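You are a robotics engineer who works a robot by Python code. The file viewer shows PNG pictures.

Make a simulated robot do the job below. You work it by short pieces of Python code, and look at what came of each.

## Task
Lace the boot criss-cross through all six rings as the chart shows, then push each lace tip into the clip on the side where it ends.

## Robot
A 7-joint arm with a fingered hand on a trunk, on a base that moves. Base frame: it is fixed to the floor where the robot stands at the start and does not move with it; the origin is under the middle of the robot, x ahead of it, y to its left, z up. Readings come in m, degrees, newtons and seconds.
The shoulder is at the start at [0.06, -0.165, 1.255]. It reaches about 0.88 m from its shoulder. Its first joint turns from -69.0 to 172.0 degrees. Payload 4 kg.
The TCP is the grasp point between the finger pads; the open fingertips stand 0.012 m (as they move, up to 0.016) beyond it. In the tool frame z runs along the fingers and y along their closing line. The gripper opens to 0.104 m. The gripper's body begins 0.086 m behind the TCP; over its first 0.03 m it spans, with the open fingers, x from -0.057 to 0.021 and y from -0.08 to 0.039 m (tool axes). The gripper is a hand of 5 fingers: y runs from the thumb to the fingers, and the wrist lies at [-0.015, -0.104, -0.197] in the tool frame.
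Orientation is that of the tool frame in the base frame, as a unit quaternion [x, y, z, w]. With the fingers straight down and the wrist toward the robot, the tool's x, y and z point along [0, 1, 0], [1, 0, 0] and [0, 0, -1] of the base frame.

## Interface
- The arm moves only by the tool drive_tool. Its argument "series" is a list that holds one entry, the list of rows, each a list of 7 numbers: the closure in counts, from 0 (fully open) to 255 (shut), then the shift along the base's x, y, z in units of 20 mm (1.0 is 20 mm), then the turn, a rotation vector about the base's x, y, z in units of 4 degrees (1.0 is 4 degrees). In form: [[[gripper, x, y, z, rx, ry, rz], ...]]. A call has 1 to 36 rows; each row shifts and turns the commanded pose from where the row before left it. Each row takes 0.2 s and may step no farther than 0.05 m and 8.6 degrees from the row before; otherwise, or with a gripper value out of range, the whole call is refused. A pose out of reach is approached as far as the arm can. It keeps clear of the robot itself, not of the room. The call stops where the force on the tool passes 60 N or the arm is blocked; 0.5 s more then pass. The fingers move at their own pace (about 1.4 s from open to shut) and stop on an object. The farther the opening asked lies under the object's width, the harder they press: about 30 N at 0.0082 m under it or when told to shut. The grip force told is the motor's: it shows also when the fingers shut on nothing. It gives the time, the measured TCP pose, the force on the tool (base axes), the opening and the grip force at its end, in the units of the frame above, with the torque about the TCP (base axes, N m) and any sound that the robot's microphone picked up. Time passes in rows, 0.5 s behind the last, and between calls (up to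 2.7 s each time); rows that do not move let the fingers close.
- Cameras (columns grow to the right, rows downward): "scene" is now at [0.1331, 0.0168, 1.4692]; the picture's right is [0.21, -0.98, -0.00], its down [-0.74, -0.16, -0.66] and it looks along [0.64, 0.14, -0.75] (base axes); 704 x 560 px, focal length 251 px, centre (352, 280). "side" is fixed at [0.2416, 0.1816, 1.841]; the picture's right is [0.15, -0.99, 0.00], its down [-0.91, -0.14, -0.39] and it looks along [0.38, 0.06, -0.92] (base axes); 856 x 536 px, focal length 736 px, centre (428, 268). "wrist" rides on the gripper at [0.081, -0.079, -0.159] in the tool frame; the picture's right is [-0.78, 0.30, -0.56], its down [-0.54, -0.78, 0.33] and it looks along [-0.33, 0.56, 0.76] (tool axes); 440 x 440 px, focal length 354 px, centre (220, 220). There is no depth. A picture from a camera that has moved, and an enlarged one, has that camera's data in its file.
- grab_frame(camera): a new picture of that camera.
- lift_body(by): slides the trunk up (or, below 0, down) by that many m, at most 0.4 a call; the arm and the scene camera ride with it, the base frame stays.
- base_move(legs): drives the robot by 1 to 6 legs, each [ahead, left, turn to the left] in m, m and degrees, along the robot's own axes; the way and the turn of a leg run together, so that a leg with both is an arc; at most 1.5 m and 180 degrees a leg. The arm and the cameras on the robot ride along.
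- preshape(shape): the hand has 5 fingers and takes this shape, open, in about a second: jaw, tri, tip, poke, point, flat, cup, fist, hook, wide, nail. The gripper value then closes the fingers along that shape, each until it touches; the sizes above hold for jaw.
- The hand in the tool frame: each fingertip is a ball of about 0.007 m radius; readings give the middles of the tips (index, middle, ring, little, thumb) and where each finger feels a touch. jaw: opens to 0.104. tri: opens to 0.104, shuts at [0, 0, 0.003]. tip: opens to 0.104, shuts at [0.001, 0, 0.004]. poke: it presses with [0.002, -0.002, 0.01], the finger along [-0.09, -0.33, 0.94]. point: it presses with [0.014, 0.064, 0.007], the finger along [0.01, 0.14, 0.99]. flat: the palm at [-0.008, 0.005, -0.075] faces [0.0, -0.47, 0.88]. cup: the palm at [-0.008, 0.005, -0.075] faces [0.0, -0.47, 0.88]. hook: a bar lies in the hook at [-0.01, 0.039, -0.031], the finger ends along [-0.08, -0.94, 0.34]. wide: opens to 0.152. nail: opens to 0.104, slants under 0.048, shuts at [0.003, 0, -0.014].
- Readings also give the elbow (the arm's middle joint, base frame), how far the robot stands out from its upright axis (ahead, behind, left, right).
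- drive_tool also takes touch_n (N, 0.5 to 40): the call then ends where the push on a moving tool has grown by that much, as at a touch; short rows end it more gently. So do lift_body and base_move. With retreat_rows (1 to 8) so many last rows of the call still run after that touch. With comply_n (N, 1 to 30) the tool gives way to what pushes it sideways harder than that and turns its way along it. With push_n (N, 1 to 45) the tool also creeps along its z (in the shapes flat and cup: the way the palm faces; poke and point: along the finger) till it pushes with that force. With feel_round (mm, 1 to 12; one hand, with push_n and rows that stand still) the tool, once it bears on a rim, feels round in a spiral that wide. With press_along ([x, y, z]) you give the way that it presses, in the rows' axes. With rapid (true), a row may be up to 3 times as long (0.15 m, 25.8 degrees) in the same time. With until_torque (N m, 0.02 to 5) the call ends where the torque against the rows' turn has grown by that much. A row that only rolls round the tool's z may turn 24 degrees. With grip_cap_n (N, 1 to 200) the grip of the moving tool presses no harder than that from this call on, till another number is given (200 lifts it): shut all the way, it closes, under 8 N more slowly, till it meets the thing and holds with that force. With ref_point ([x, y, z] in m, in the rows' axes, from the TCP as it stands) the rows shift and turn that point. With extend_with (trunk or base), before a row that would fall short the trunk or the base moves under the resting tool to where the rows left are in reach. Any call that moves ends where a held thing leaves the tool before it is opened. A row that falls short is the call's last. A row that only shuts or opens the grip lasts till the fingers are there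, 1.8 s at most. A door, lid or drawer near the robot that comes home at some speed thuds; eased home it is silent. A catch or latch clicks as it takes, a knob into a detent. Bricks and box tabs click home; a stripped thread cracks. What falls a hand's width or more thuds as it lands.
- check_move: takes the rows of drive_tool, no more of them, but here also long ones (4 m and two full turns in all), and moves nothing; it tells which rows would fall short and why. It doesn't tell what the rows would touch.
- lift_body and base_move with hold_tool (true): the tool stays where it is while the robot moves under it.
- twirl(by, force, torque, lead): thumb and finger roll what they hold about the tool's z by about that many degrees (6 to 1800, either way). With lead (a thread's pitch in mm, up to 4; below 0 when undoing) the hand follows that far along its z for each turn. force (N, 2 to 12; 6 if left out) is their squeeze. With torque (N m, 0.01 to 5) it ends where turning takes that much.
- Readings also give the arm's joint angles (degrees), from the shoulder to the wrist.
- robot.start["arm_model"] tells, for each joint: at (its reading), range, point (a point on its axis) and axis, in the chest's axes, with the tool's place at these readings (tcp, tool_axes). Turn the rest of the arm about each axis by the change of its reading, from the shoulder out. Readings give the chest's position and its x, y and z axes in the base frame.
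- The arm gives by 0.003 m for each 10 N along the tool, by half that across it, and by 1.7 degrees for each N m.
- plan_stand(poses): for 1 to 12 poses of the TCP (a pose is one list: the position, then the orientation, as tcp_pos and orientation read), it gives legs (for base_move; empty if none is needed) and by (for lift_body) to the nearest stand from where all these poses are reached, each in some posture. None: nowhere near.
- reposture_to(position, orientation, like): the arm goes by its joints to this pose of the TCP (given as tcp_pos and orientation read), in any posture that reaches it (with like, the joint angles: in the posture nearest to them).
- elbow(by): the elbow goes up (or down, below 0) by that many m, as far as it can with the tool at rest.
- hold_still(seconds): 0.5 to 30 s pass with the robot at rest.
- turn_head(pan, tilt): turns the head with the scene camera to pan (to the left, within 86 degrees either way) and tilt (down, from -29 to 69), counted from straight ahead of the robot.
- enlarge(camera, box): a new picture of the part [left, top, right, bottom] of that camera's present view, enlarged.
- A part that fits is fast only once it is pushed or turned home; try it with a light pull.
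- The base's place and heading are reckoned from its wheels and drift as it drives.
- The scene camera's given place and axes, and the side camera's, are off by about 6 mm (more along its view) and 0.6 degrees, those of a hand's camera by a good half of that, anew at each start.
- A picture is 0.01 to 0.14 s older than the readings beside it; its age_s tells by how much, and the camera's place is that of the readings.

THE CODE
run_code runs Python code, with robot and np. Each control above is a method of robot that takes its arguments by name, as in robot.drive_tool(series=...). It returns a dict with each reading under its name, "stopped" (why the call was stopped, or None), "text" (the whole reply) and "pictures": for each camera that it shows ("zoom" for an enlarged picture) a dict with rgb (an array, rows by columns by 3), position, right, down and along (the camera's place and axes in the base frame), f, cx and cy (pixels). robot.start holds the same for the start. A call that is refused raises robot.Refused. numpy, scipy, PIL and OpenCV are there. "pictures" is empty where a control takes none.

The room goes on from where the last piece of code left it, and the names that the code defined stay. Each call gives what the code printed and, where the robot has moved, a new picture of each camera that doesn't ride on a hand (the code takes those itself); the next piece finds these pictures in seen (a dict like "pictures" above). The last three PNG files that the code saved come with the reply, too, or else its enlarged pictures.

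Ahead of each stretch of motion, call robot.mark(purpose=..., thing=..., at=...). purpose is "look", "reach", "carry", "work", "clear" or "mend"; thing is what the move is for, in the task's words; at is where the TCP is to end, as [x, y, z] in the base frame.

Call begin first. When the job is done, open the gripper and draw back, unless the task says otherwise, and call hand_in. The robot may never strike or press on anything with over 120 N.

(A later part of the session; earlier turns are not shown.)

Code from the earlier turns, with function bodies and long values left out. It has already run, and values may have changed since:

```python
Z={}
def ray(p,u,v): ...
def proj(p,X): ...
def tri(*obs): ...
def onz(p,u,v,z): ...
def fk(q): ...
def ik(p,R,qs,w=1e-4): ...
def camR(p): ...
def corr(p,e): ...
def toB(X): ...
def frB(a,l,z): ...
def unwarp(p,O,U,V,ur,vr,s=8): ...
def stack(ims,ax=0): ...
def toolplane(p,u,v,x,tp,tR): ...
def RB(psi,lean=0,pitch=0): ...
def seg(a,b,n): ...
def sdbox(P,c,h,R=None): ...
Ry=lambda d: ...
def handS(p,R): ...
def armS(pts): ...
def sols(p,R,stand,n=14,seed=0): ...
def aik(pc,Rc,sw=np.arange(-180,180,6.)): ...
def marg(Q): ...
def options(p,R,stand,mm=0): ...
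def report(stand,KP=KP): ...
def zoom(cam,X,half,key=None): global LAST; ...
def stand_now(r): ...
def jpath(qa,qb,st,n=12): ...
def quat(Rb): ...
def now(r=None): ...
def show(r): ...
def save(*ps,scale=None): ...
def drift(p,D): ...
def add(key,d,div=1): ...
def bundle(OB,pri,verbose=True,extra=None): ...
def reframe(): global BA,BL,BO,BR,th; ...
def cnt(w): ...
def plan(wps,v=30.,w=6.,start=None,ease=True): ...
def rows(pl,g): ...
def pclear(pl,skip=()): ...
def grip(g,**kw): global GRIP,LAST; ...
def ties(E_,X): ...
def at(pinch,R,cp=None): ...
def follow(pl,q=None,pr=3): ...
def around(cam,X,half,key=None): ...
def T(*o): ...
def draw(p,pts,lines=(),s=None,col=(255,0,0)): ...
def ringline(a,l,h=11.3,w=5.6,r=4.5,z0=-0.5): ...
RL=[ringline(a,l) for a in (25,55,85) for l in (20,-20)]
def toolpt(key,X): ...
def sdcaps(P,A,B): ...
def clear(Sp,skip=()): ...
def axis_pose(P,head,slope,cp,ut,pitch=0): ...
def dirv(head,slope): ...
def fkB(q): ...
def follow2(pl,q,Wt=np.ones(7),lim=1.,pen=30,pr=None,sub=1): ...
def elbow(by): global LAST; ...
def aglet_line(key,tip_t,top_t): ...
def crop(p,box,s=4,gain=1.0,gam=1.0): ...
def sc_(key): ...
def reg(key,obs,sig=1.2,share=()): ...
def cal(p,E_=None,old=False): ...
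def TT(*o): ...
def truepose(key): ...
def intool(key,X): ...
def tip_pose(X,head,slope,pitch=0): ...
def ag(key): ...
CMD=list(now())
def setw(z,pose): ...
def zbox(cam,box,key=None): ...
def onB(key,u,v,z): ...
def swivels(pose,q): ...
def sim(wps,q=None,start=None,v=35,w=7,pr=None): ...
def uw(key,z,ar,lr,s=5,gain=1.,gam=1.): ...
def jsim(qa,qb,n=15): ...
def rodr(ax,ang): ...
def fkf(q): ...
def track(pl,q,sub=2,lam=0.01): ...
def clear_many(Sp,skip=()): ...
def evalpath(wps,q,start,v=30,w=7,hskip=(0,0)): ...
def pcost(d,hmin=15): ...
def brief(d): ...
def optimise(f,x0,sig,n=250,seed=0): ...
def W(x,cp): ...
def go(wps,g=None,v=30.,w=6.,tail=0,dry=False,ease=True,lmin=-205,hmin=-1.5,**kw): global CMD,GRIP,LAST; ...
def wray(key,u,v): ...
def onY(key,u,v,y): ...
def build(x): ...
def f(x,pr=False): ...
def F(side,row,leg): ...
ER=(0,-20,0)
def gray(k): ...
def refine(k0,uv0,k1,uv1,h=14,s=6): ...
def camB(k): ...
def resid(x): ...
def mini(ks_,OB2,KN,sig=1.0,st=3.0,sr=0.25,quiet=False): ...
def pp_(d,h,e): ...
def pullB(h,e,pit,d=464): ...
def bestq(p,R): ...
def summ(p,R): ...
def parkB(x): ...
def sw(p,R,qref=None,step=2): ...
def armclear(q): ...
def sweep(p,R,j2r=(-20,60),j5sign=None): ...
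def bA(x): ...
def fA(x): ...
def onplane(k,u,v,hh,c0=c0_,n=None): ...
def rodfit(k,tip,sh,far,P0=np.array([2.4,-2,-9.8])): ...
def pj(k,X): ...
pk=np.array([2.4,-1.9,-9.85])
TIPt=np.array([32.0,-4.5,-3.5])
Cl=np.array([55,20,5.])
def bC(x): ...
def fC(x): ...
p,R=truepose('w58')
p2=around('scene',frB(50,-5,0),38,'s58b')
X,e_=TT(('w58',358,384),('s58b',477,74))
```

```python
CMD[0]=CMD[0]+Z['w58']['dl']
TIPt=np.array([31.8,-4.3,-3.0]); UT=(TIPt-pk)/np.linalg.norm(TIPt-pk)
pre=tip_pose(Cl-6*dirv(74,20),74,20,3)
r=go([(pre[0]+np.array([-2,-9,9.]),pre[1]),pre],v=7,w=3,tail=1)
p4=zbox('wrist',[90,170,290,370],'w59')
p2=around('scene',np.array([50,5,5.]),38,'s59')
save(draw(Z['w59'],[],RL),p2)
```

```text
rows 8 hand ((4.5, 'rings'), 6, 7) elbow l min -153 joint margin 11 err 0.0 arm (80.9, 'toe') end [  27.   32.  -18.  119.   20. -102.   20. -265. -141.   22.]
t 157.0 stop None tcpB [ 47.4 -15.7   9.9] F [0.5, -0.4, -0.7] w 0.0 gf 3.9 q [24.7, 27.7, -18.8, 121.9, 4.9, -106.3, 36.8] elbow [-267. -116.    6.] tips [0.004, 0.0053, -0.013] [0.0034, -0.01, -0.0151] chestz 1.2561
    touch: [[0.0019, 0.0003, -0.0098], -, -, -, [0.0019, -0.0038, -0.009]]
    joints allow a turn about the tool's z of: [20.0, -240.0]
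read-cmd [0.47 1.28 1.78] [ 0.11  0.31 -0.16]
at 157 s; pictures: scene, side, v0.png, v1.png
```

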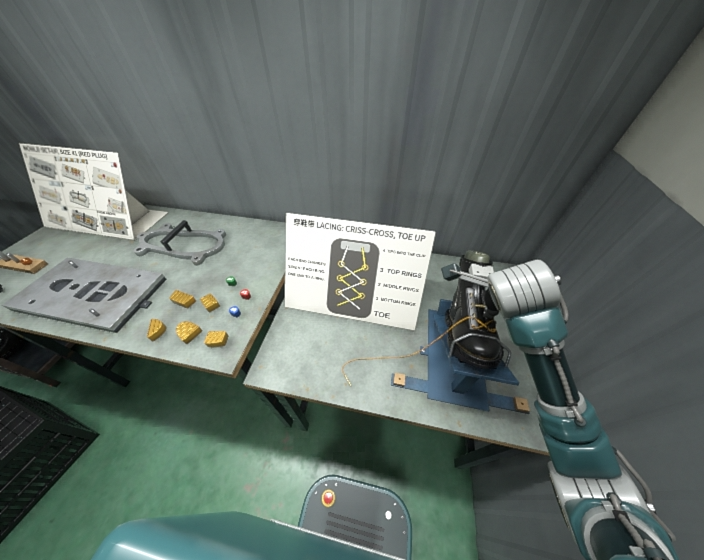

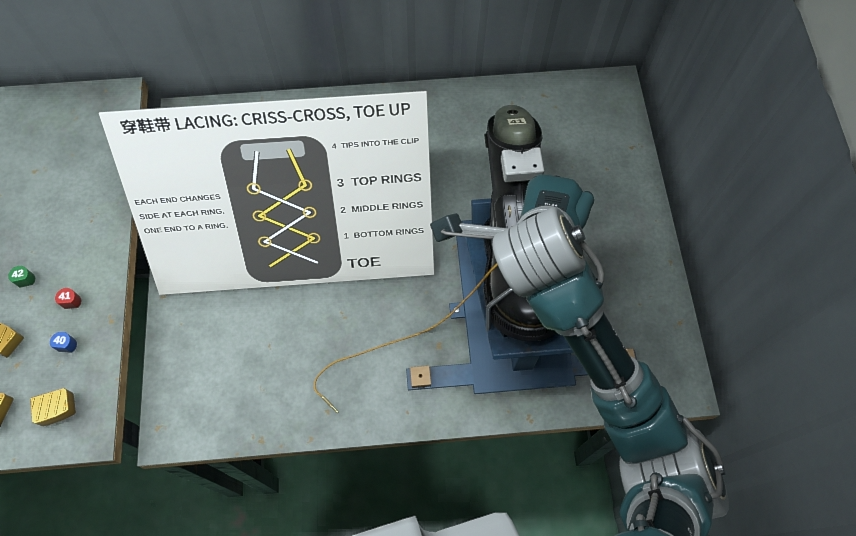

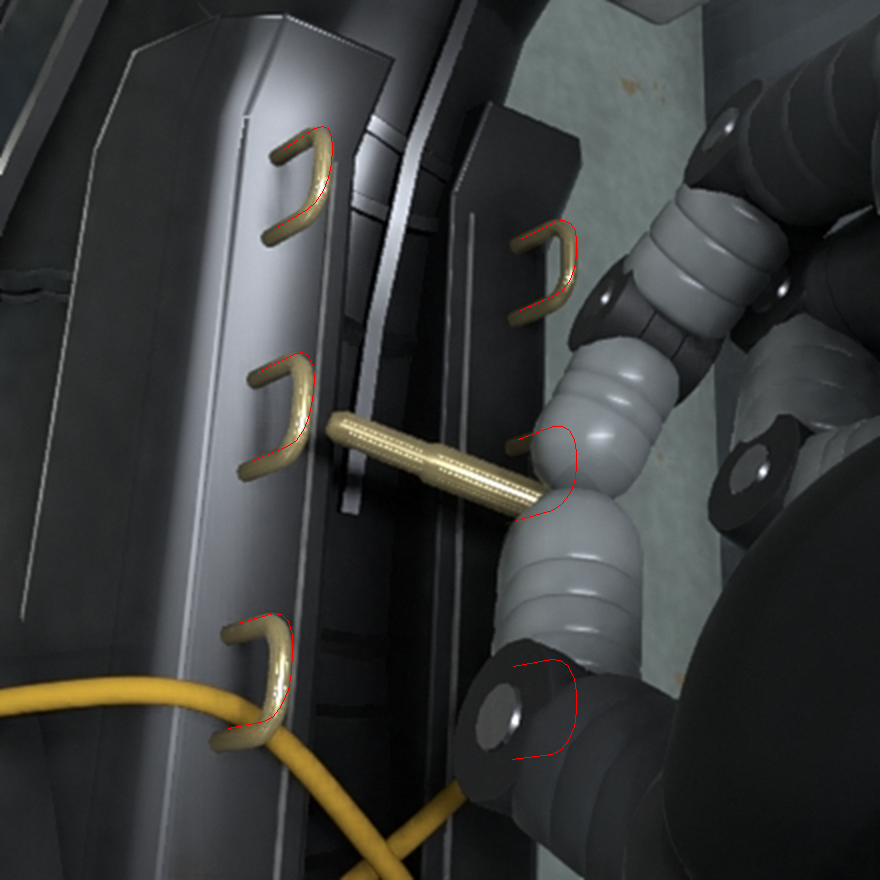

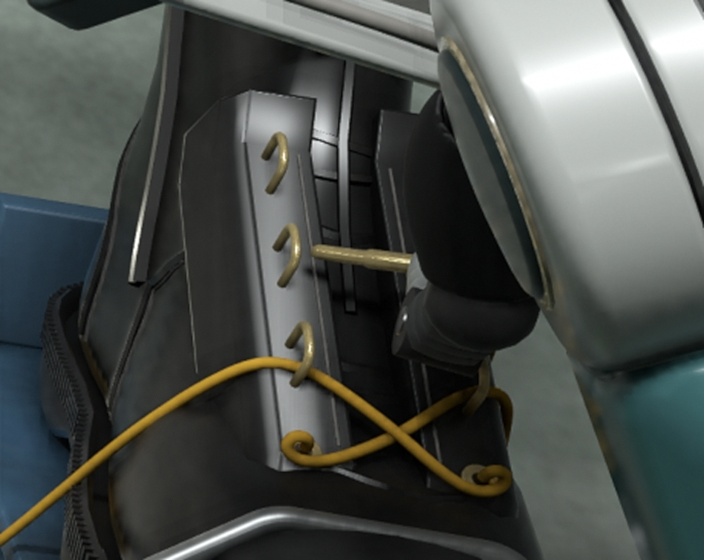

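```python
reg('w59',[(F('L',1,'f'),(217,742)),(F('L',1,'b'),(228,634)),(F('L',2,'f'),(246,473)),(F('L',2,'b'),(254,380)),(F('L',3,'f'),(269,238)),(F('L',3,'b'),(277,157)),(F('R',3,'f'),(516,319)),(F('R',3,'b'),(517,245)),(F('R',2,'b'),(512,448))])
reg('s59',[(F('L',1,'f'),(295,383)),(F('L',1,'b'),(290,343)),(F('L',2,'f'),(282,282)),(F('L',2,'b'),(277,245)),(F('L',3,'f'),(271,190)),(F('L',3,'b'),(266,154))])
p,R=truepose('w59'); print('tip by hand',p+R@TIPt,'wanted',Cl-6*dirv(74,20))
X,e_=TT(('w59',328,424),('s59',313,251)); print(X,e_,intool('w59',X))
```

```text
w59 shift [ 1.39 -0.84  0.18] res [ 2.3 -0.4  1.5  1.9 -0.6 -1.9  0.2 -0.1 -1.  -1.  -1.3  0.5 -1.2 -0.4 -0.7  0.9  0.2  0.3]
s59 shift [ 0.05  0.34 -1.05] res [ 0.4 -1.9  0.3  0.2  0.2 -0.2  0.5  1.4 -1.1 -1.1 -0.5  1.8]
tip by hand [54.8382 13.7369  7.2339] wanted [53.4459 14.5803  7.0521]
[54.1 14.8  7.9] [0.0002, 0.0002] [32.469  -5.2937 -3.8268]
at 157 s; pictures: none, as the robot has not moved
```

```python
CMD[0]=CMD[0]+Z['w59']['dl']*0.8
robot.mark(purpose="work", thing="lace tip through the left middle ring", at=[float(v) for v in frB(56,6,-4)])
wps=[tip_pose(Cl+d_*dirv(h_,s_),h_,s_,pi_) for d_,h_,s_,pi_ in [(-1,75,18,3),(4,77,15,3)]]
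r=go(wps,v=3.5,w=3,tail=0)
p4=zbox('wrist',[90,170,290,370],'w60')
save(draw(Z['w60'],[],RL))
```

```text
rows 5 hand ((4.0, 'rings'), 4, 5) elbow l min -142 joint margin 13 err 0.0 arm (80.0, 'toe') end [  25.   32.  -15.  118.   25.  -97.   19. -275. -141.   17.]
t 158.4 stop None tcpB [49.8 -4.8  3.4] F [0.3, 1.0, 0.9] w 0.0 gf 4.2 q [22.2, 27.3, -15.7, 122.3, 9.2, -101.6, 36.3] elbow [-281. -112.   -0.] tips [0.004, 0.0053, -0.013] [0.0034, -0.01, -0.0151] chestz 1.2561
    touch: [[0.0017, -0.0004, -0.0088], -, -, -, [0.0027, -0.004, -0.0093]]
    joints allow a turn about the tool's z of: [70.0, -230.0]
read-cmd [-1.19  3.2   1.17] [-0.14  0.35  0.11]
at 158 s; pictures: scene, side, v0.png
```

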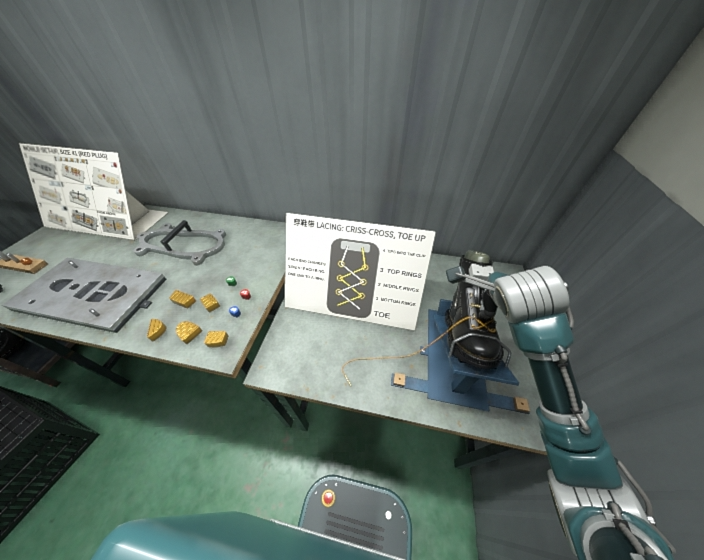

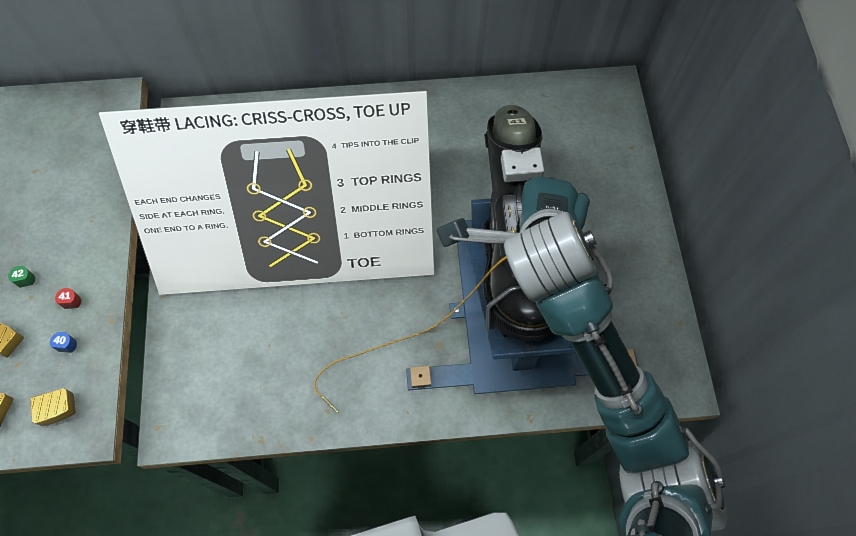

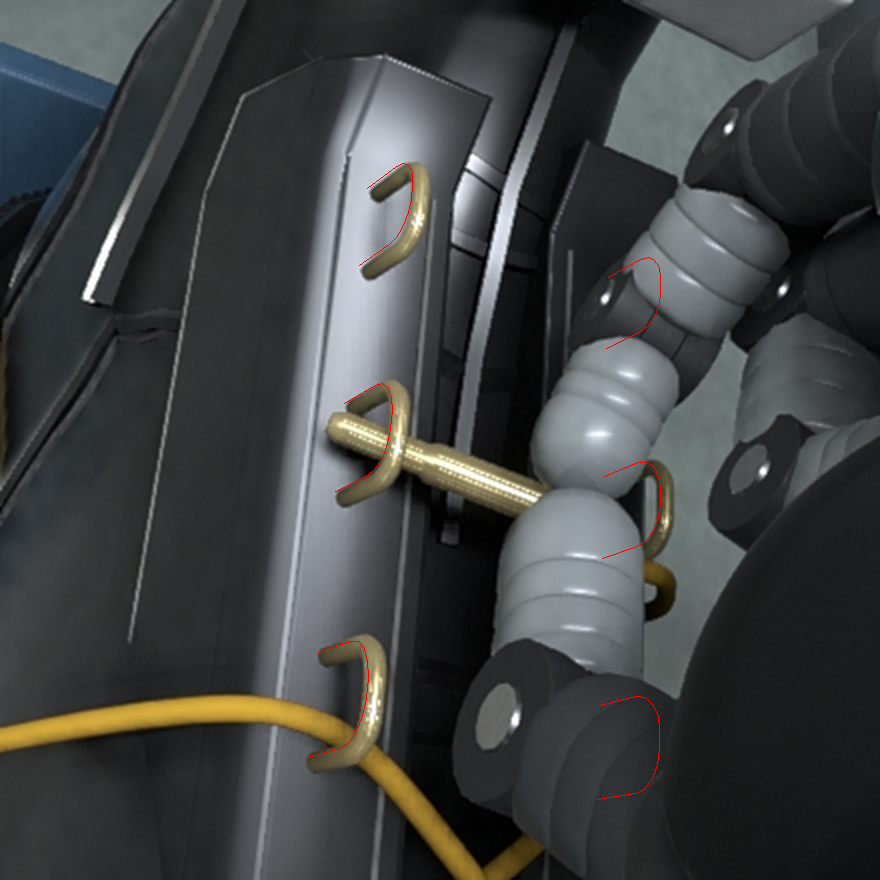

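```python
reg('w60',[(F('L',1,'f'),(313,763)),(F('L',1,'b'),(325,657)),(F('L',2,'f'),(344,499)),(F('L',2,'b'),(353,408)),(F('L',3,'f'),(368,271)),(F('L',3,'b'),(377,191))])
CMD[0]=CMD[0]+Z['w60']['dl']*0.8
wps=[tip_pose(Cl+d_*dirv(h_,s_),h_,s_,pi_) for d_,h_,s_,pi_ in [(10,80,10,3),(14.5,84,6,2),(18.8,88,4,1)]]
r=go(wps,v=3.5,w=3,tail=1)
p4=zbox('wrist',[90,170,290,370],'w61')
save(draw(Z['w61'],[],RL))
```

```text
w60 shift [ 0.58  0.83 -0.55] res [ 2.7 -0.   1.5  1.5 -0.8 -2.1 -0.6 -0.  -1.3 -1.5 -2.4  1.9]
rows 8 hand ((1.8, 'rings'), 6, 7) elbow l min -145 joint margin 19 err 0.1 arm (79.3, 'toe') end [  22.   33.   -9.  114.   41.  -89.   10. -287. -145.   14.]
t 160.4 stop None tcpB [56.5  9.7 -3.3] F [0.3, 0.0, 0.6] w 0.0 gf 4.1 q [19.3, 27.5, -7.6, 119.5, 25.9, -92.8, 29.5] elbow [-292. -115.   -6.] tips [0.004, 0.0053, -0.013] [0.0034, -0.01, -0.0151] chestz 1.2562
    touch: [[0.0025, -0.001, -0.009], -, -, -, [0.0006, -0.0046, -0.0088]]
    joints allow a turn about the tool's z of: [40.0, -220.0]
read-cmd [-0.15  2.14  0.91] [-0.24  0.16 -0.02]
at 160 s; pictures: scene, side, v0.png
```

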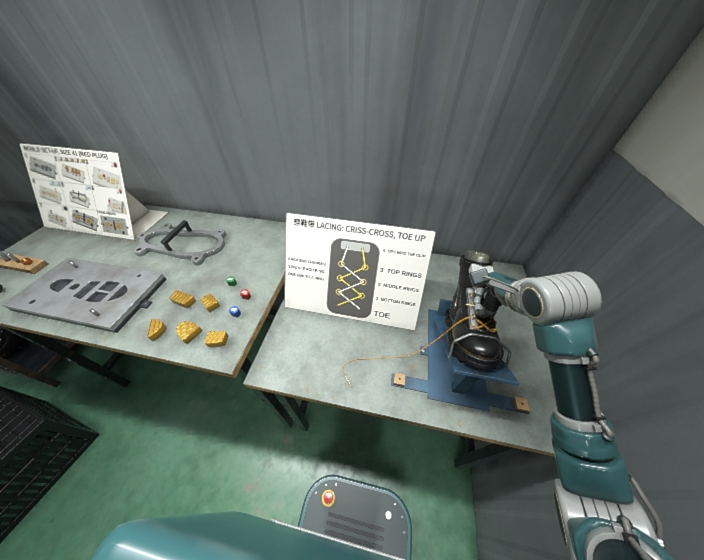

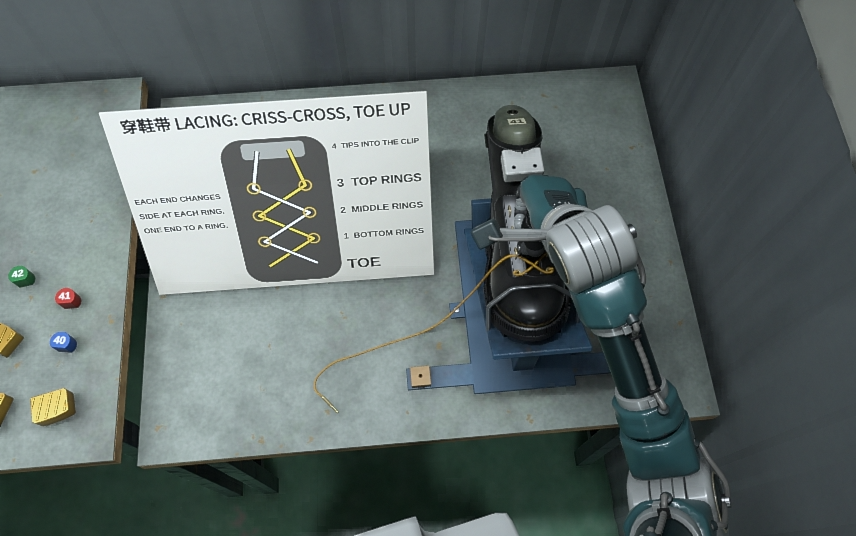

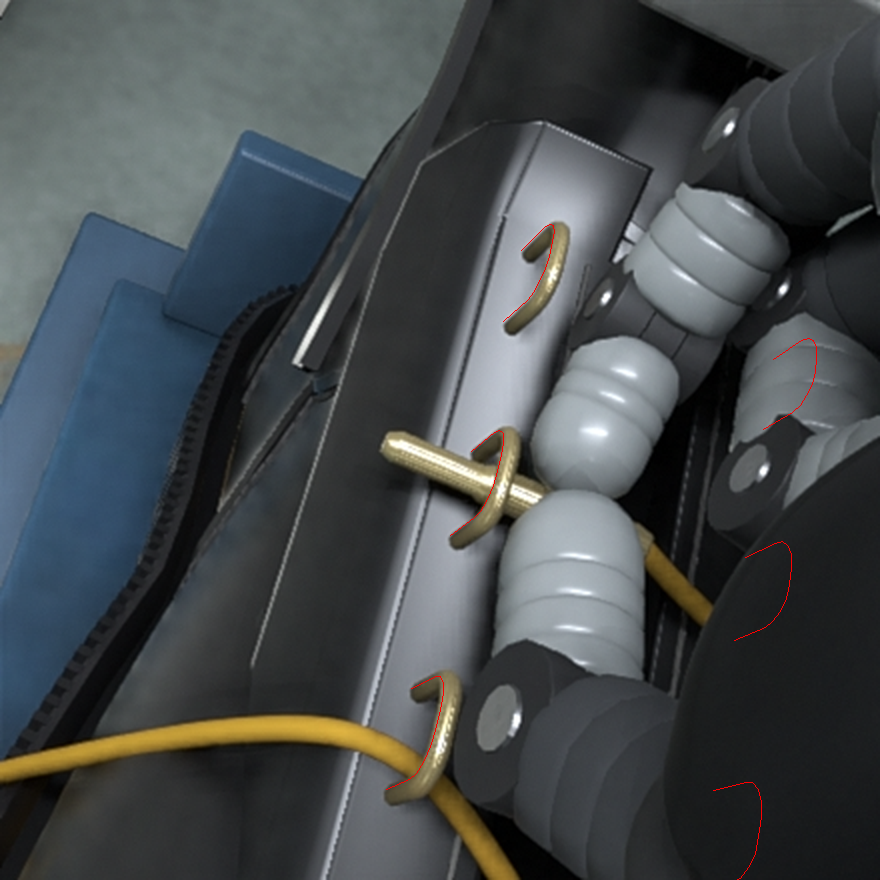

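```python
reg('w61',[(F('L',1,'f'),(391,797)),(F('L',1,'b'),(417,694)),(F('L',2,'f'),(457,542)),(F('L',2,'b'),(478,454)),(F('L',3,'f'),(511,327)),(F('L',3,'b'),(529,255))])
p1=zbox('wrist',[165,245,239,319],'c61')
p2=around('scene',np.array([55,20,5.]),25,'s61')
p3=around('side',np.array([55,20,5.]),35,'d61')
save(p1,p2,p3)
```

```text
w61 shift [ 0.64  0.71 -0.66] res [ 1.8 -0.8  1.   1.1 -0.5 -1.5 -0.5  2.2 -1.2 -0.9 -1.4 -0.2]
at 160 s; pictures: v0.png, v1.png, v2.png
```

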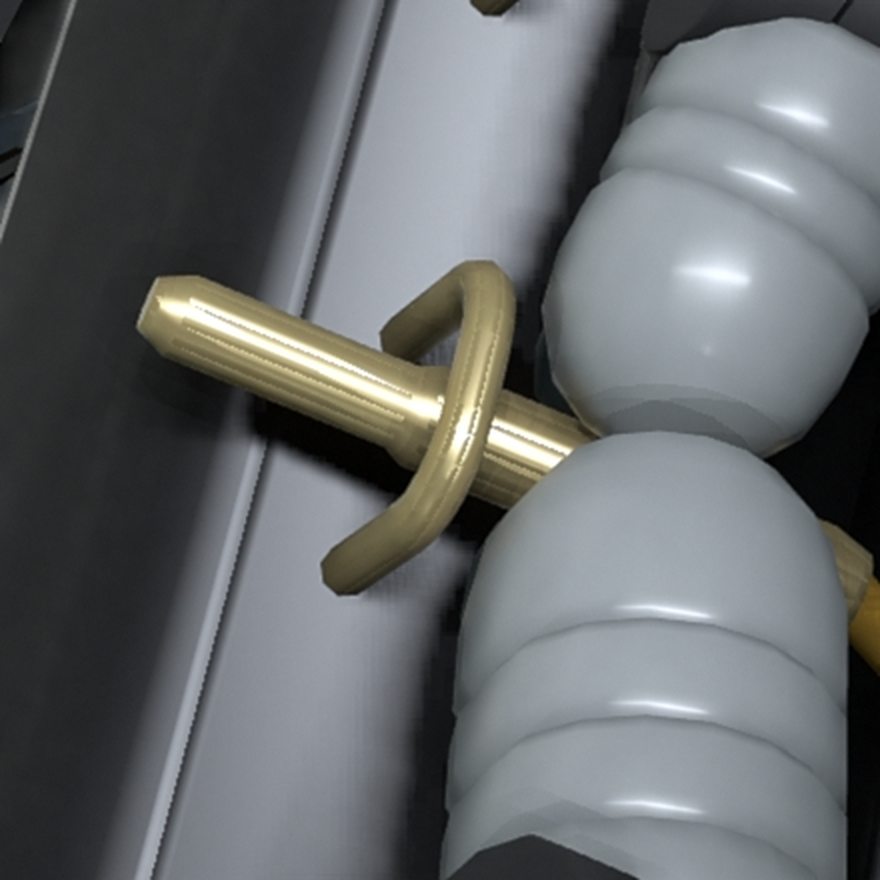

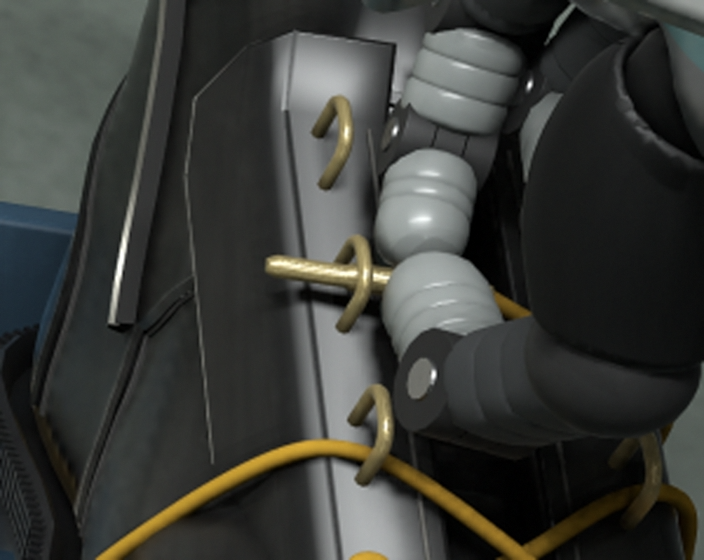

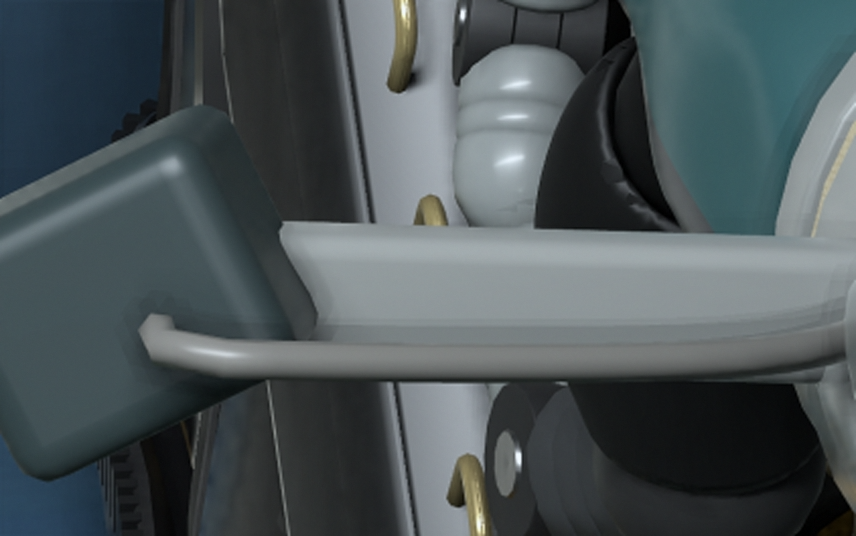

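```python
Z['c61']['dl']=Z['w61']['dl'] if 'dl' not in Z['c61'] else Z['c61']['dl']
reg('c61',[(F('L',2,'f'),(340,578)),(F('L',2,'b'),(397,345)),(F('L',3,'f'),(490,0))])
reg('s61',[(F('L',1,'f'),(362,480)),(F('L',1,'b'),(353,421)),(F('L',2,'f'),(342,327)),(F('L',3,'f'),(324,184)),(F('L',3,'b'),(317,132))])
for a_,b_ in [((148,303),(266,265)),((420,410),(349,276))]:
    X,e_=TT(('c61',)+a_,('s61',)+b_); print(X,e_,intool('c61',X))
for z in (1.5,3,5,7,8): print(z,onB('c61',148,303,z),onB('c61',420,410,z),onB('c61',500,440,z),'|',onB('s61',266,265,z),onB('s61',349,276,z))
print(onY('c61',148,303,-3.8),onY('c61',860,572,-1.3))
p2=zbox('scene',[455,300,535,364],'s61b')
p3=zbox('side',[500,220,640,308],'d61b')
save(p2,p3)
```

```text
c61 shift [ 0.75  0.96 -0.14] res [ 2.1 -1.7  1.6  3.8 -4.1 -2.3]
s61 shift [ 0.39  0.18 -0.91] res [ 0.  -1.   1.4 -0.1 -0.1 -0.3 -0.8  0.2 -0.6  1.3]
[56.2 33.   4. ] [0.0001, 0.0001] [25.2689 -3.7357 -4.5058]
[55.5 20.2  5.3] [0.0, 0.0] [12.8416 -2.9602 -7.8193]
1.5 [57.4 32.4  1.5] [57.3 19.   1.5] [57.3 14.9  1.5] | [58.3 31.9  1.5] [58.7 18.6  1.5]
3 [56.7 32.8  3. ] [56.6 19.5  3. ] [56.6 15.4  3. ] | [57.  32.5  3. ] [57.4 19.2  3. ]
5 [55.8 33.3  5. ] [55.7 20.1  5. ] [55.7 16.2  5. ] | [55.4 33.3  5. ] [55.8 20.1  5. ]
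7 [54.9 33.8  7. ] [54.8 20.8  7. ] [54.8 16.9  7. ] | [53.8 34.1  7. ] [54.2 21.   7. ]
8 [54.5 34.   8. ] [54.3 21.1  8. ] [54.4 17.2  8. ] | [53.  34.5  8. ] [53.4 21.4  8. ]
[25.3895 -3.8    -4.7478] [ -7.5529  -1.3    -13.6411]
at 160 s; pictures: v0.png, v1.png
```

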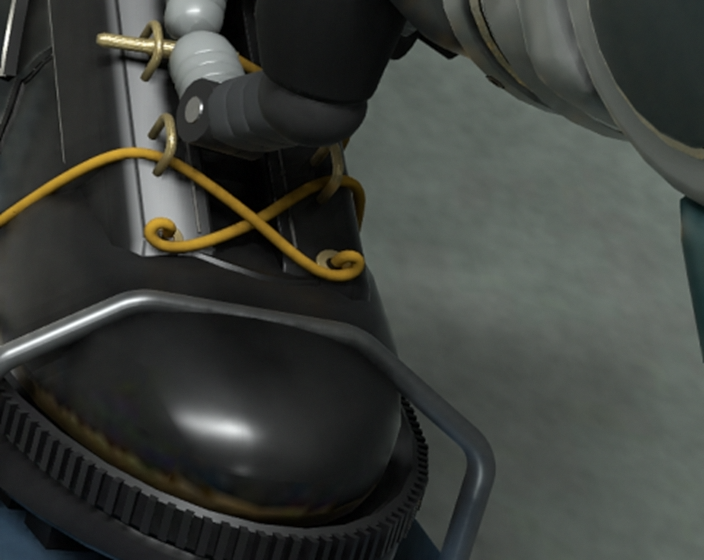

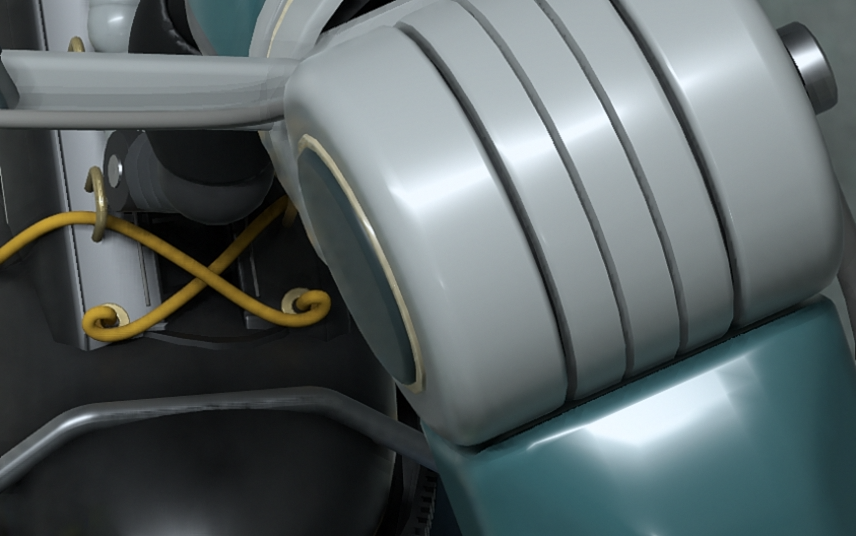

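```python
p,R=truepose('w57'); T57=p+R@TIPt
nzt=-201.5
print('tip57',T57,'shadow',onB('w57',243,345,nzt),onB('w57',430,432,nzt),'rod mid',p+R@(pk+UT*10))
print('shadow on flap',onB('c61',270,435,-0.7),onB('c61',380,480,-0.7),onB('c61',450,510,-0.7))
save(crop(Z['c61'],[100,160,300,320],s=4,gain=1.3,gam=0.6), crop(Z['w35'],[150,180,300,300],s=6,gain=1.3,gam=0.6), crop(Z['w36'],[150,180,300,300],s=6,gain=1.3,gam=0.6))
```

```text
tip57 [ 193.6338 -138.7268 -180.3875] shadow [ 198.6 -143.8 -201.5] [ 190.9 -168.2 -201.5] rod mid [ 187.7514 -157.9266 -177.5319]
shadow on flap [54.5 24.8 -0.7] [54.4 19.3 -0.7] [54.2 15.7 -0.7]
at 160 s; pictures: v0.png, v1.png, v2.png
```

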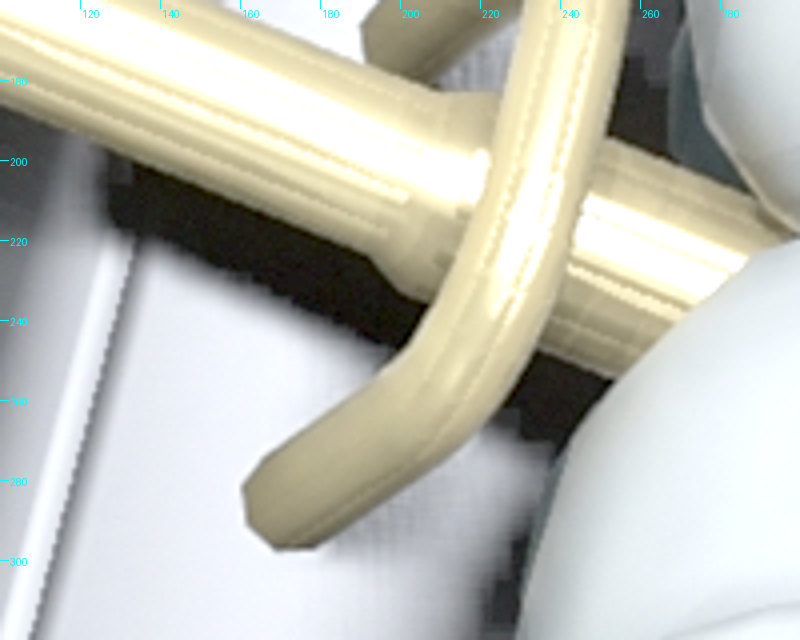

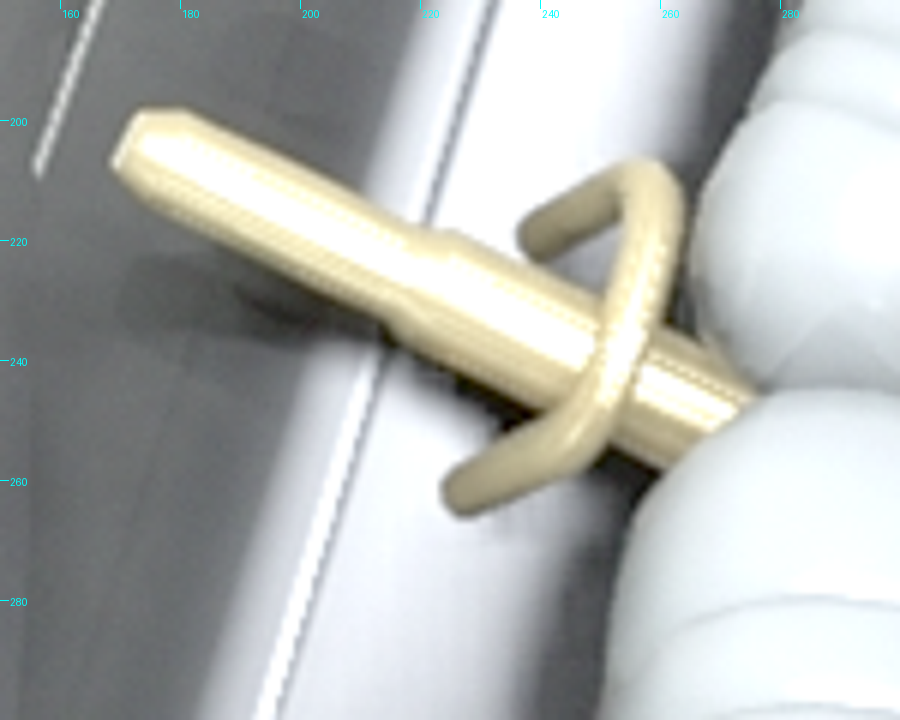

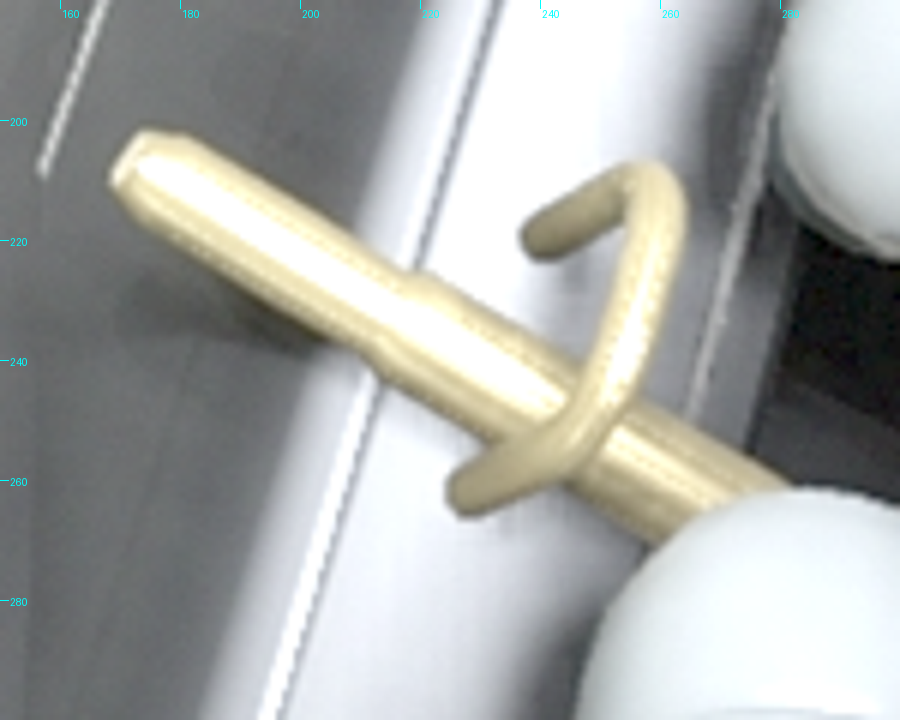

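```python
r=robot.hold_still(seconds=0.5); print(r['text'])
p1=zbox('wrist',[0,0,440,440],'w62')
p2=zbox('wrist',[220,270,390,440],'w62b')
save(p1,crop(Z['w62b'],[0,0,440,440],s=2,gain=1.3,gam=0.6))
```

```text
time_s: 160.9
tcp_pos: [0.6644, 0.1267, 0.9789]
orientation: [0.655, 0.751, 0.059, -0.052]
contact_force: [0.5, -0.1, 0.9]
mean force: [0.05, -0.07, 0.06]
moment: [-0.01, 0.01, 0.02]
width: 0.0
grasp_force: 3.7
shape: nail
fingertips: [[0.004, 0.0053, -0.013], [-0.0077, -0.0037, -0.0558], [-0.0248, -0.004, -0.0631], [-0.0371, -0.0054, -0.0684], [0.0034, -0.01, -0.0151]]
touch: [[0.0021, -0.0013, -0.0094], -, -, -, [0.0009, -0.0046, -0.0091]]
joint angles: [19.3, 27.5, -7.6, 119.5, 25.9, -92.8, 29.5]
elbow: [0.3568, -0.0794, 0.9762]
trunk travel left (down, up): [-0.75, 0.16]
robot x, y, heading: [0.102, 0.1806, 13.5]
stands out: [0.578, 0.24, 0.24, 0.394]
chest position: [0.1094, 0.1838, 1.2561]
chest axes: [[0.9717, 0.236, -0.0019], [-0.236, 0.9717, 0.0025], [0.0025, -0.002, 1.0]]
head pan, tilt: [12.1, 48.8]
at 161 s; pictures: scene, side, v0.png, v1.png
```

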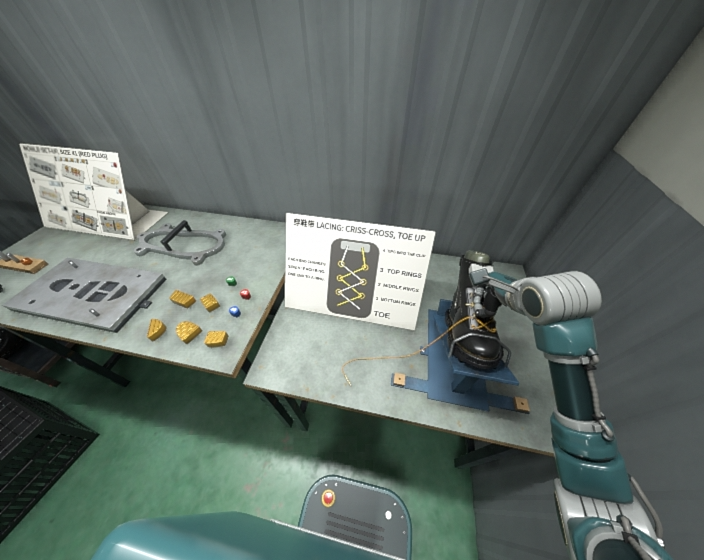

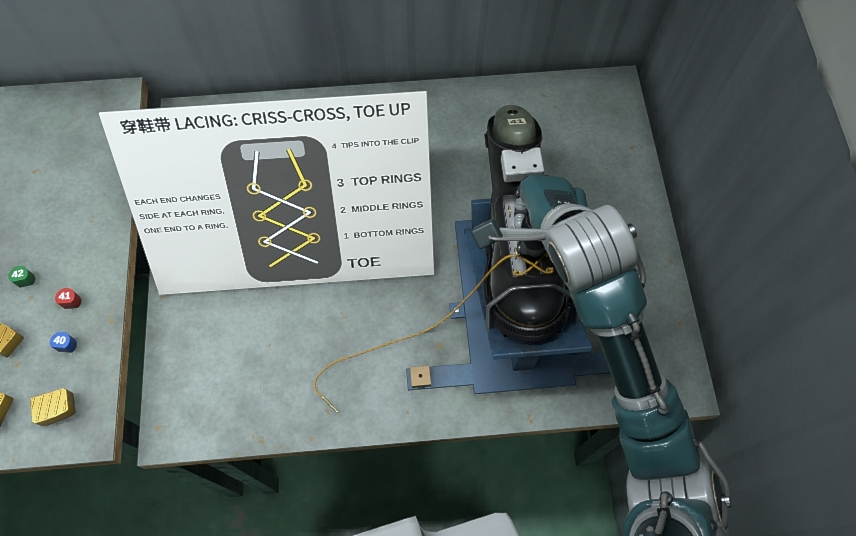

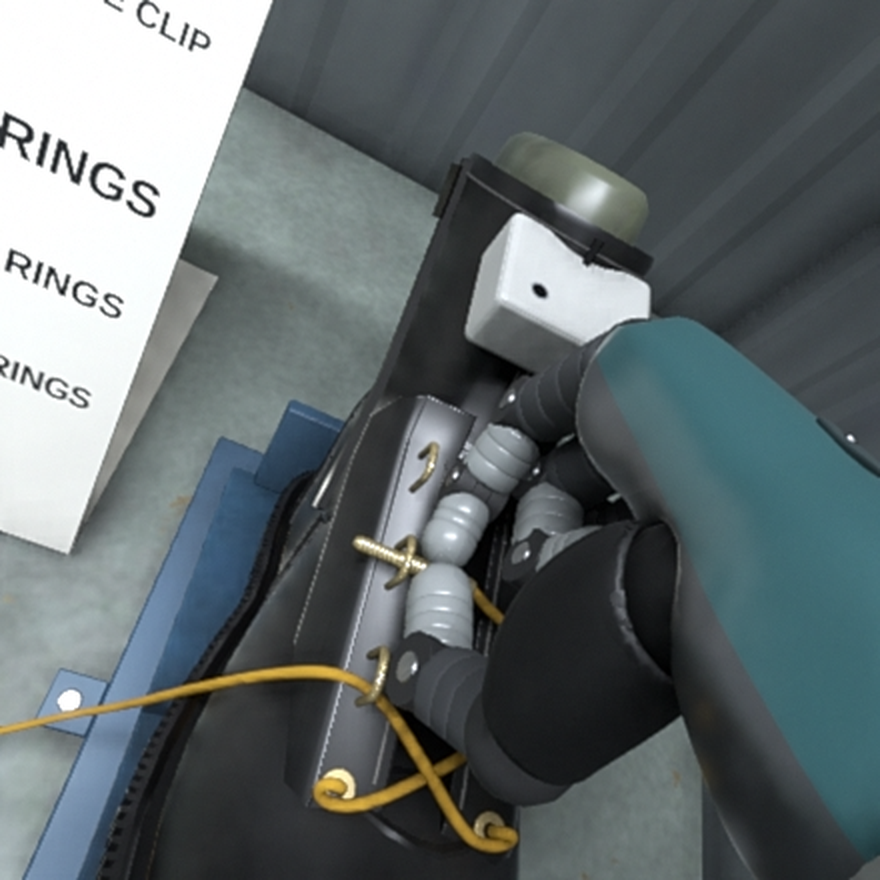

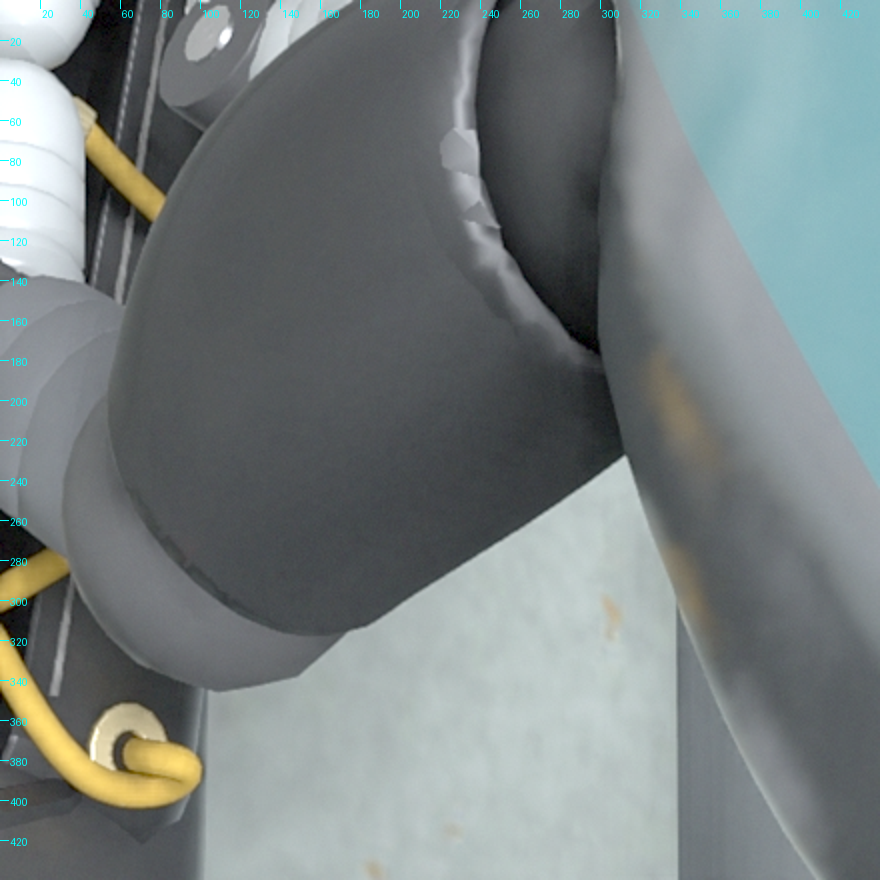

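```python
CMD[0]=CMD[0]+Z['w61']['dl']*0.8
robot.mark(purpose="mend", thing="grip the lace tip nearer its rear end in the left middle ring", at=[float(v) for v in frB(56,2,-9)])
r=grip(cnt(10))
p4=zbox('wrist',[130,210,290,370],'w63')
p2=around('scene',np.array([55,10,5.]),25,'s63')
save(p4,p2)
```

```text
t 162.2 stop None tcpB [56.5  9.6 -3.3] F [-0.1, 0.4, -0.6] w 0.0107 gf 0.1 q [19.3, 27.5, -7.6, 119.5, 25.9, -92.8, 29.5] elbow [-292. -115.   -6.] tips [0.0029, 0.0129, -0.0127] [0.003, -0.0127, -0.015] chestz 1.2561
    mean force: [-0.02, 0.02, -0.2]
    joints allow a turn about the tool's z of: [40.0, -220.0]
at 162 s; pictures: scene, side, v0.png, v1.png
```

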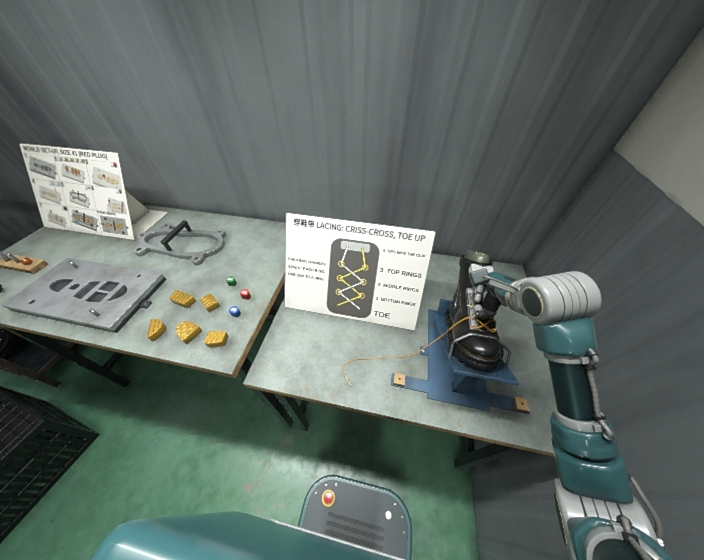

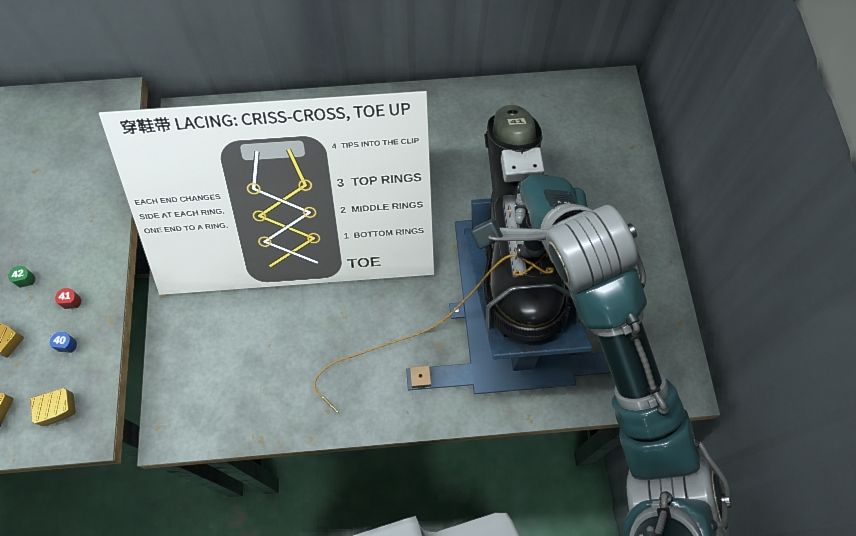

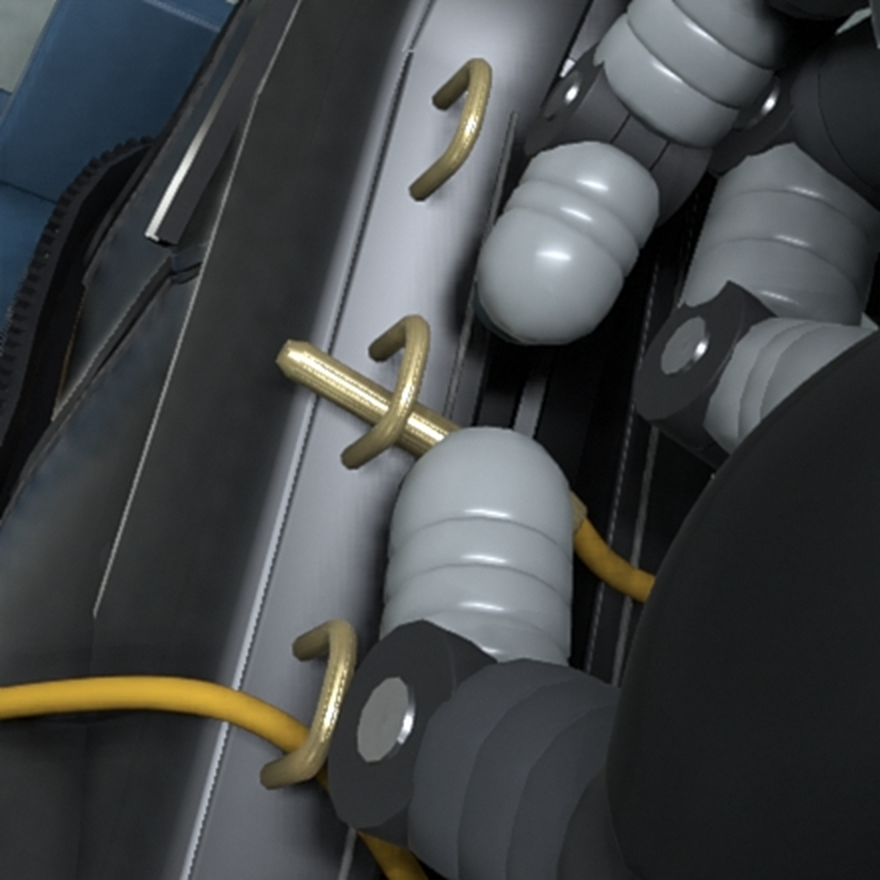

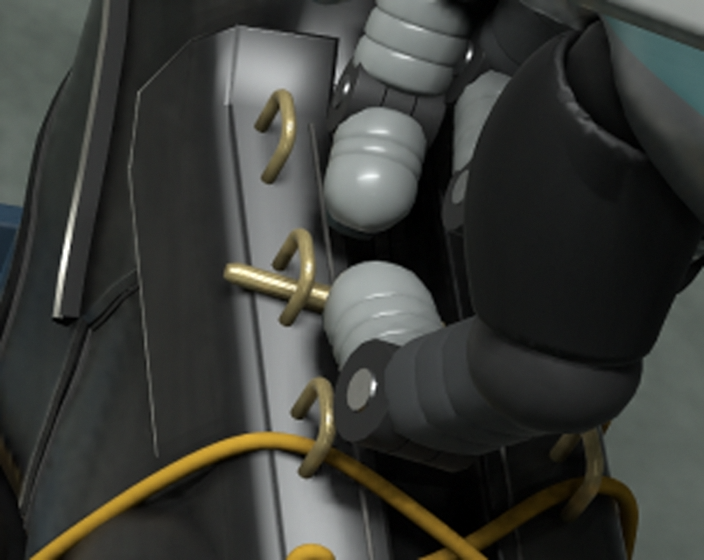

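```python
reg('w63',[(F('L',1,'f'),(269,778)),(F('L',1,'b'),(302,650)),(F('L',2,'f'),(350,460)),(F('L',2,'b'),(378,351)),(F('L',3,'f'),(419,192)),(F('L',3,'b'),(441,101))])
for z in (0,1.45,3): print(z,onB('w63',281,354,z),onB('w63',435,436,z),onB('w63',578,515,z))
t_=onB('w63',281,354,1.45); r_=onB('w63',578,515,1.45); u=(t_-r_)/np.linalg.norm(t_-r_); hd=np.degrees(np.arctan2(u[1],u[0])); print(hd,np.linalg.norm(t_-r_))
PG=r_+u*4.5
cpg=np.array([2.4,-0.5,-11.5])
for psi in (-8,-4,0):
  for ln in (-8,-4,0):
    print(psi,ln,[(pi_,clear(handS(*at(PG,RB(psi,ln,pi_),cpg)))) for pi_ in (-4,0,4)])
print(PG)
```

```text
w63 shift [0.28 0.28 0.09] res [ 2.2 -0.2  0.6  1.6  0.7 -1.8 -1.1  1.8 -1.6 -1.7 -1.5  0. ]
0 [56.6 29.5  0. ] [54.3 12.3  0. ] [51.9 -4.3  0. ]
1.45 [56.  29.9  1.4] [53.7 12.8  1.4] [51.3 -3.6  1.5]
3 [55.3 30.3  3. ] [53.1 13.4  3. ] [50.6 -2.9  3. ]
82.0136158549098 33.828242638363584
-8 -8 [(-4, (-4.7, 'rings')), (0, (-2.4, 'rings')), (4, (-0.1, 'rings'))]
-8 -4 [(-4, (-3.4, 'rings')), (0, (-1.1, 'rings')), (4, (0.4, 'flapL'))]
-8 0 [(-4, (-2.1, 'rings')), (0, (0.1, 'rings')), (4, (0.2, 'flapL'))]
-4 -8 [(-4, (-3.8, 'rings')), (0, (-1.8, 'rings')), (4, (0.4, 'rings'))]
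-4 -4 [(-4, (-2.3, 'rings')), (0, (-0.3, 'rings')), (4, (0.9, 'flapL'))]
-4 0 [(-4, (-0.7, 'rings')), (0, (1.1, 'flapL')), (4, (0.7, 'flapL'))]
0 -8 [(-4, (-2.2, 'rings')), (0, (-0.6, 'rings')), (4, (0.4, 'flapR'))]
0 -4 [(-4, (-0.6, 'rings')), (0, (0.9, 'rings')), (4, (0.9, 'flapR'))]
0 0 [(-4, (0.7, 'ramp')), (0, (1.1, 'flapL')), (4, (1.2, 'flapL'))]
[51.9252  0.8563  1.4867]
at 162 s; pictures: none, as the robot has not moved
```

```python
CMD[0]=CMD[0]+Z['w63']['dl']*0.8
Rg=RB(-3,-3,1)
PG=np.array([51.9,0.5,1.45])
r=go([at(PG+[0.3,2,3.5],RB(-1,-5,1),cpg),at(PG,Rg,cpg)],v=3,w=2.5,tail=1,touch_n=2.5)
p4=zbox('wrist',[130,210,290,370],'w64')
save(draw(Z['w64'],[],RL))
```

```text
rows 7 hand ((0.6, 'rings'), 5, 6) elbow l min -155 joint margin 25 err 0.0 arm (79.7, 'toe') end [  24.   35.  -12.  114.   40.  -90.    7. -284. -154.   22.]
t 165.2 stop None tcpB [51.6 -0.9 -7.1] F [0.3, 0.5, 0.3] w 0.0107 gf 0.0 q [19.8, 29.9, -10.2, 119.8, 24.8, -93.6, 26.0] elbow [-294. -129.    1.] tips [0.0029, 0.0129, -0.0127] [0.003, -0.0127, -0.015] chestz 1.2562
    joints allow a turn about the tool's z of: [40.0, -220.0]
read-cmd [-0.86  0.45  3.  ] [-0.15  0.08 -0.11]
at 165 s; pictures: scene, side, v0.png
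```

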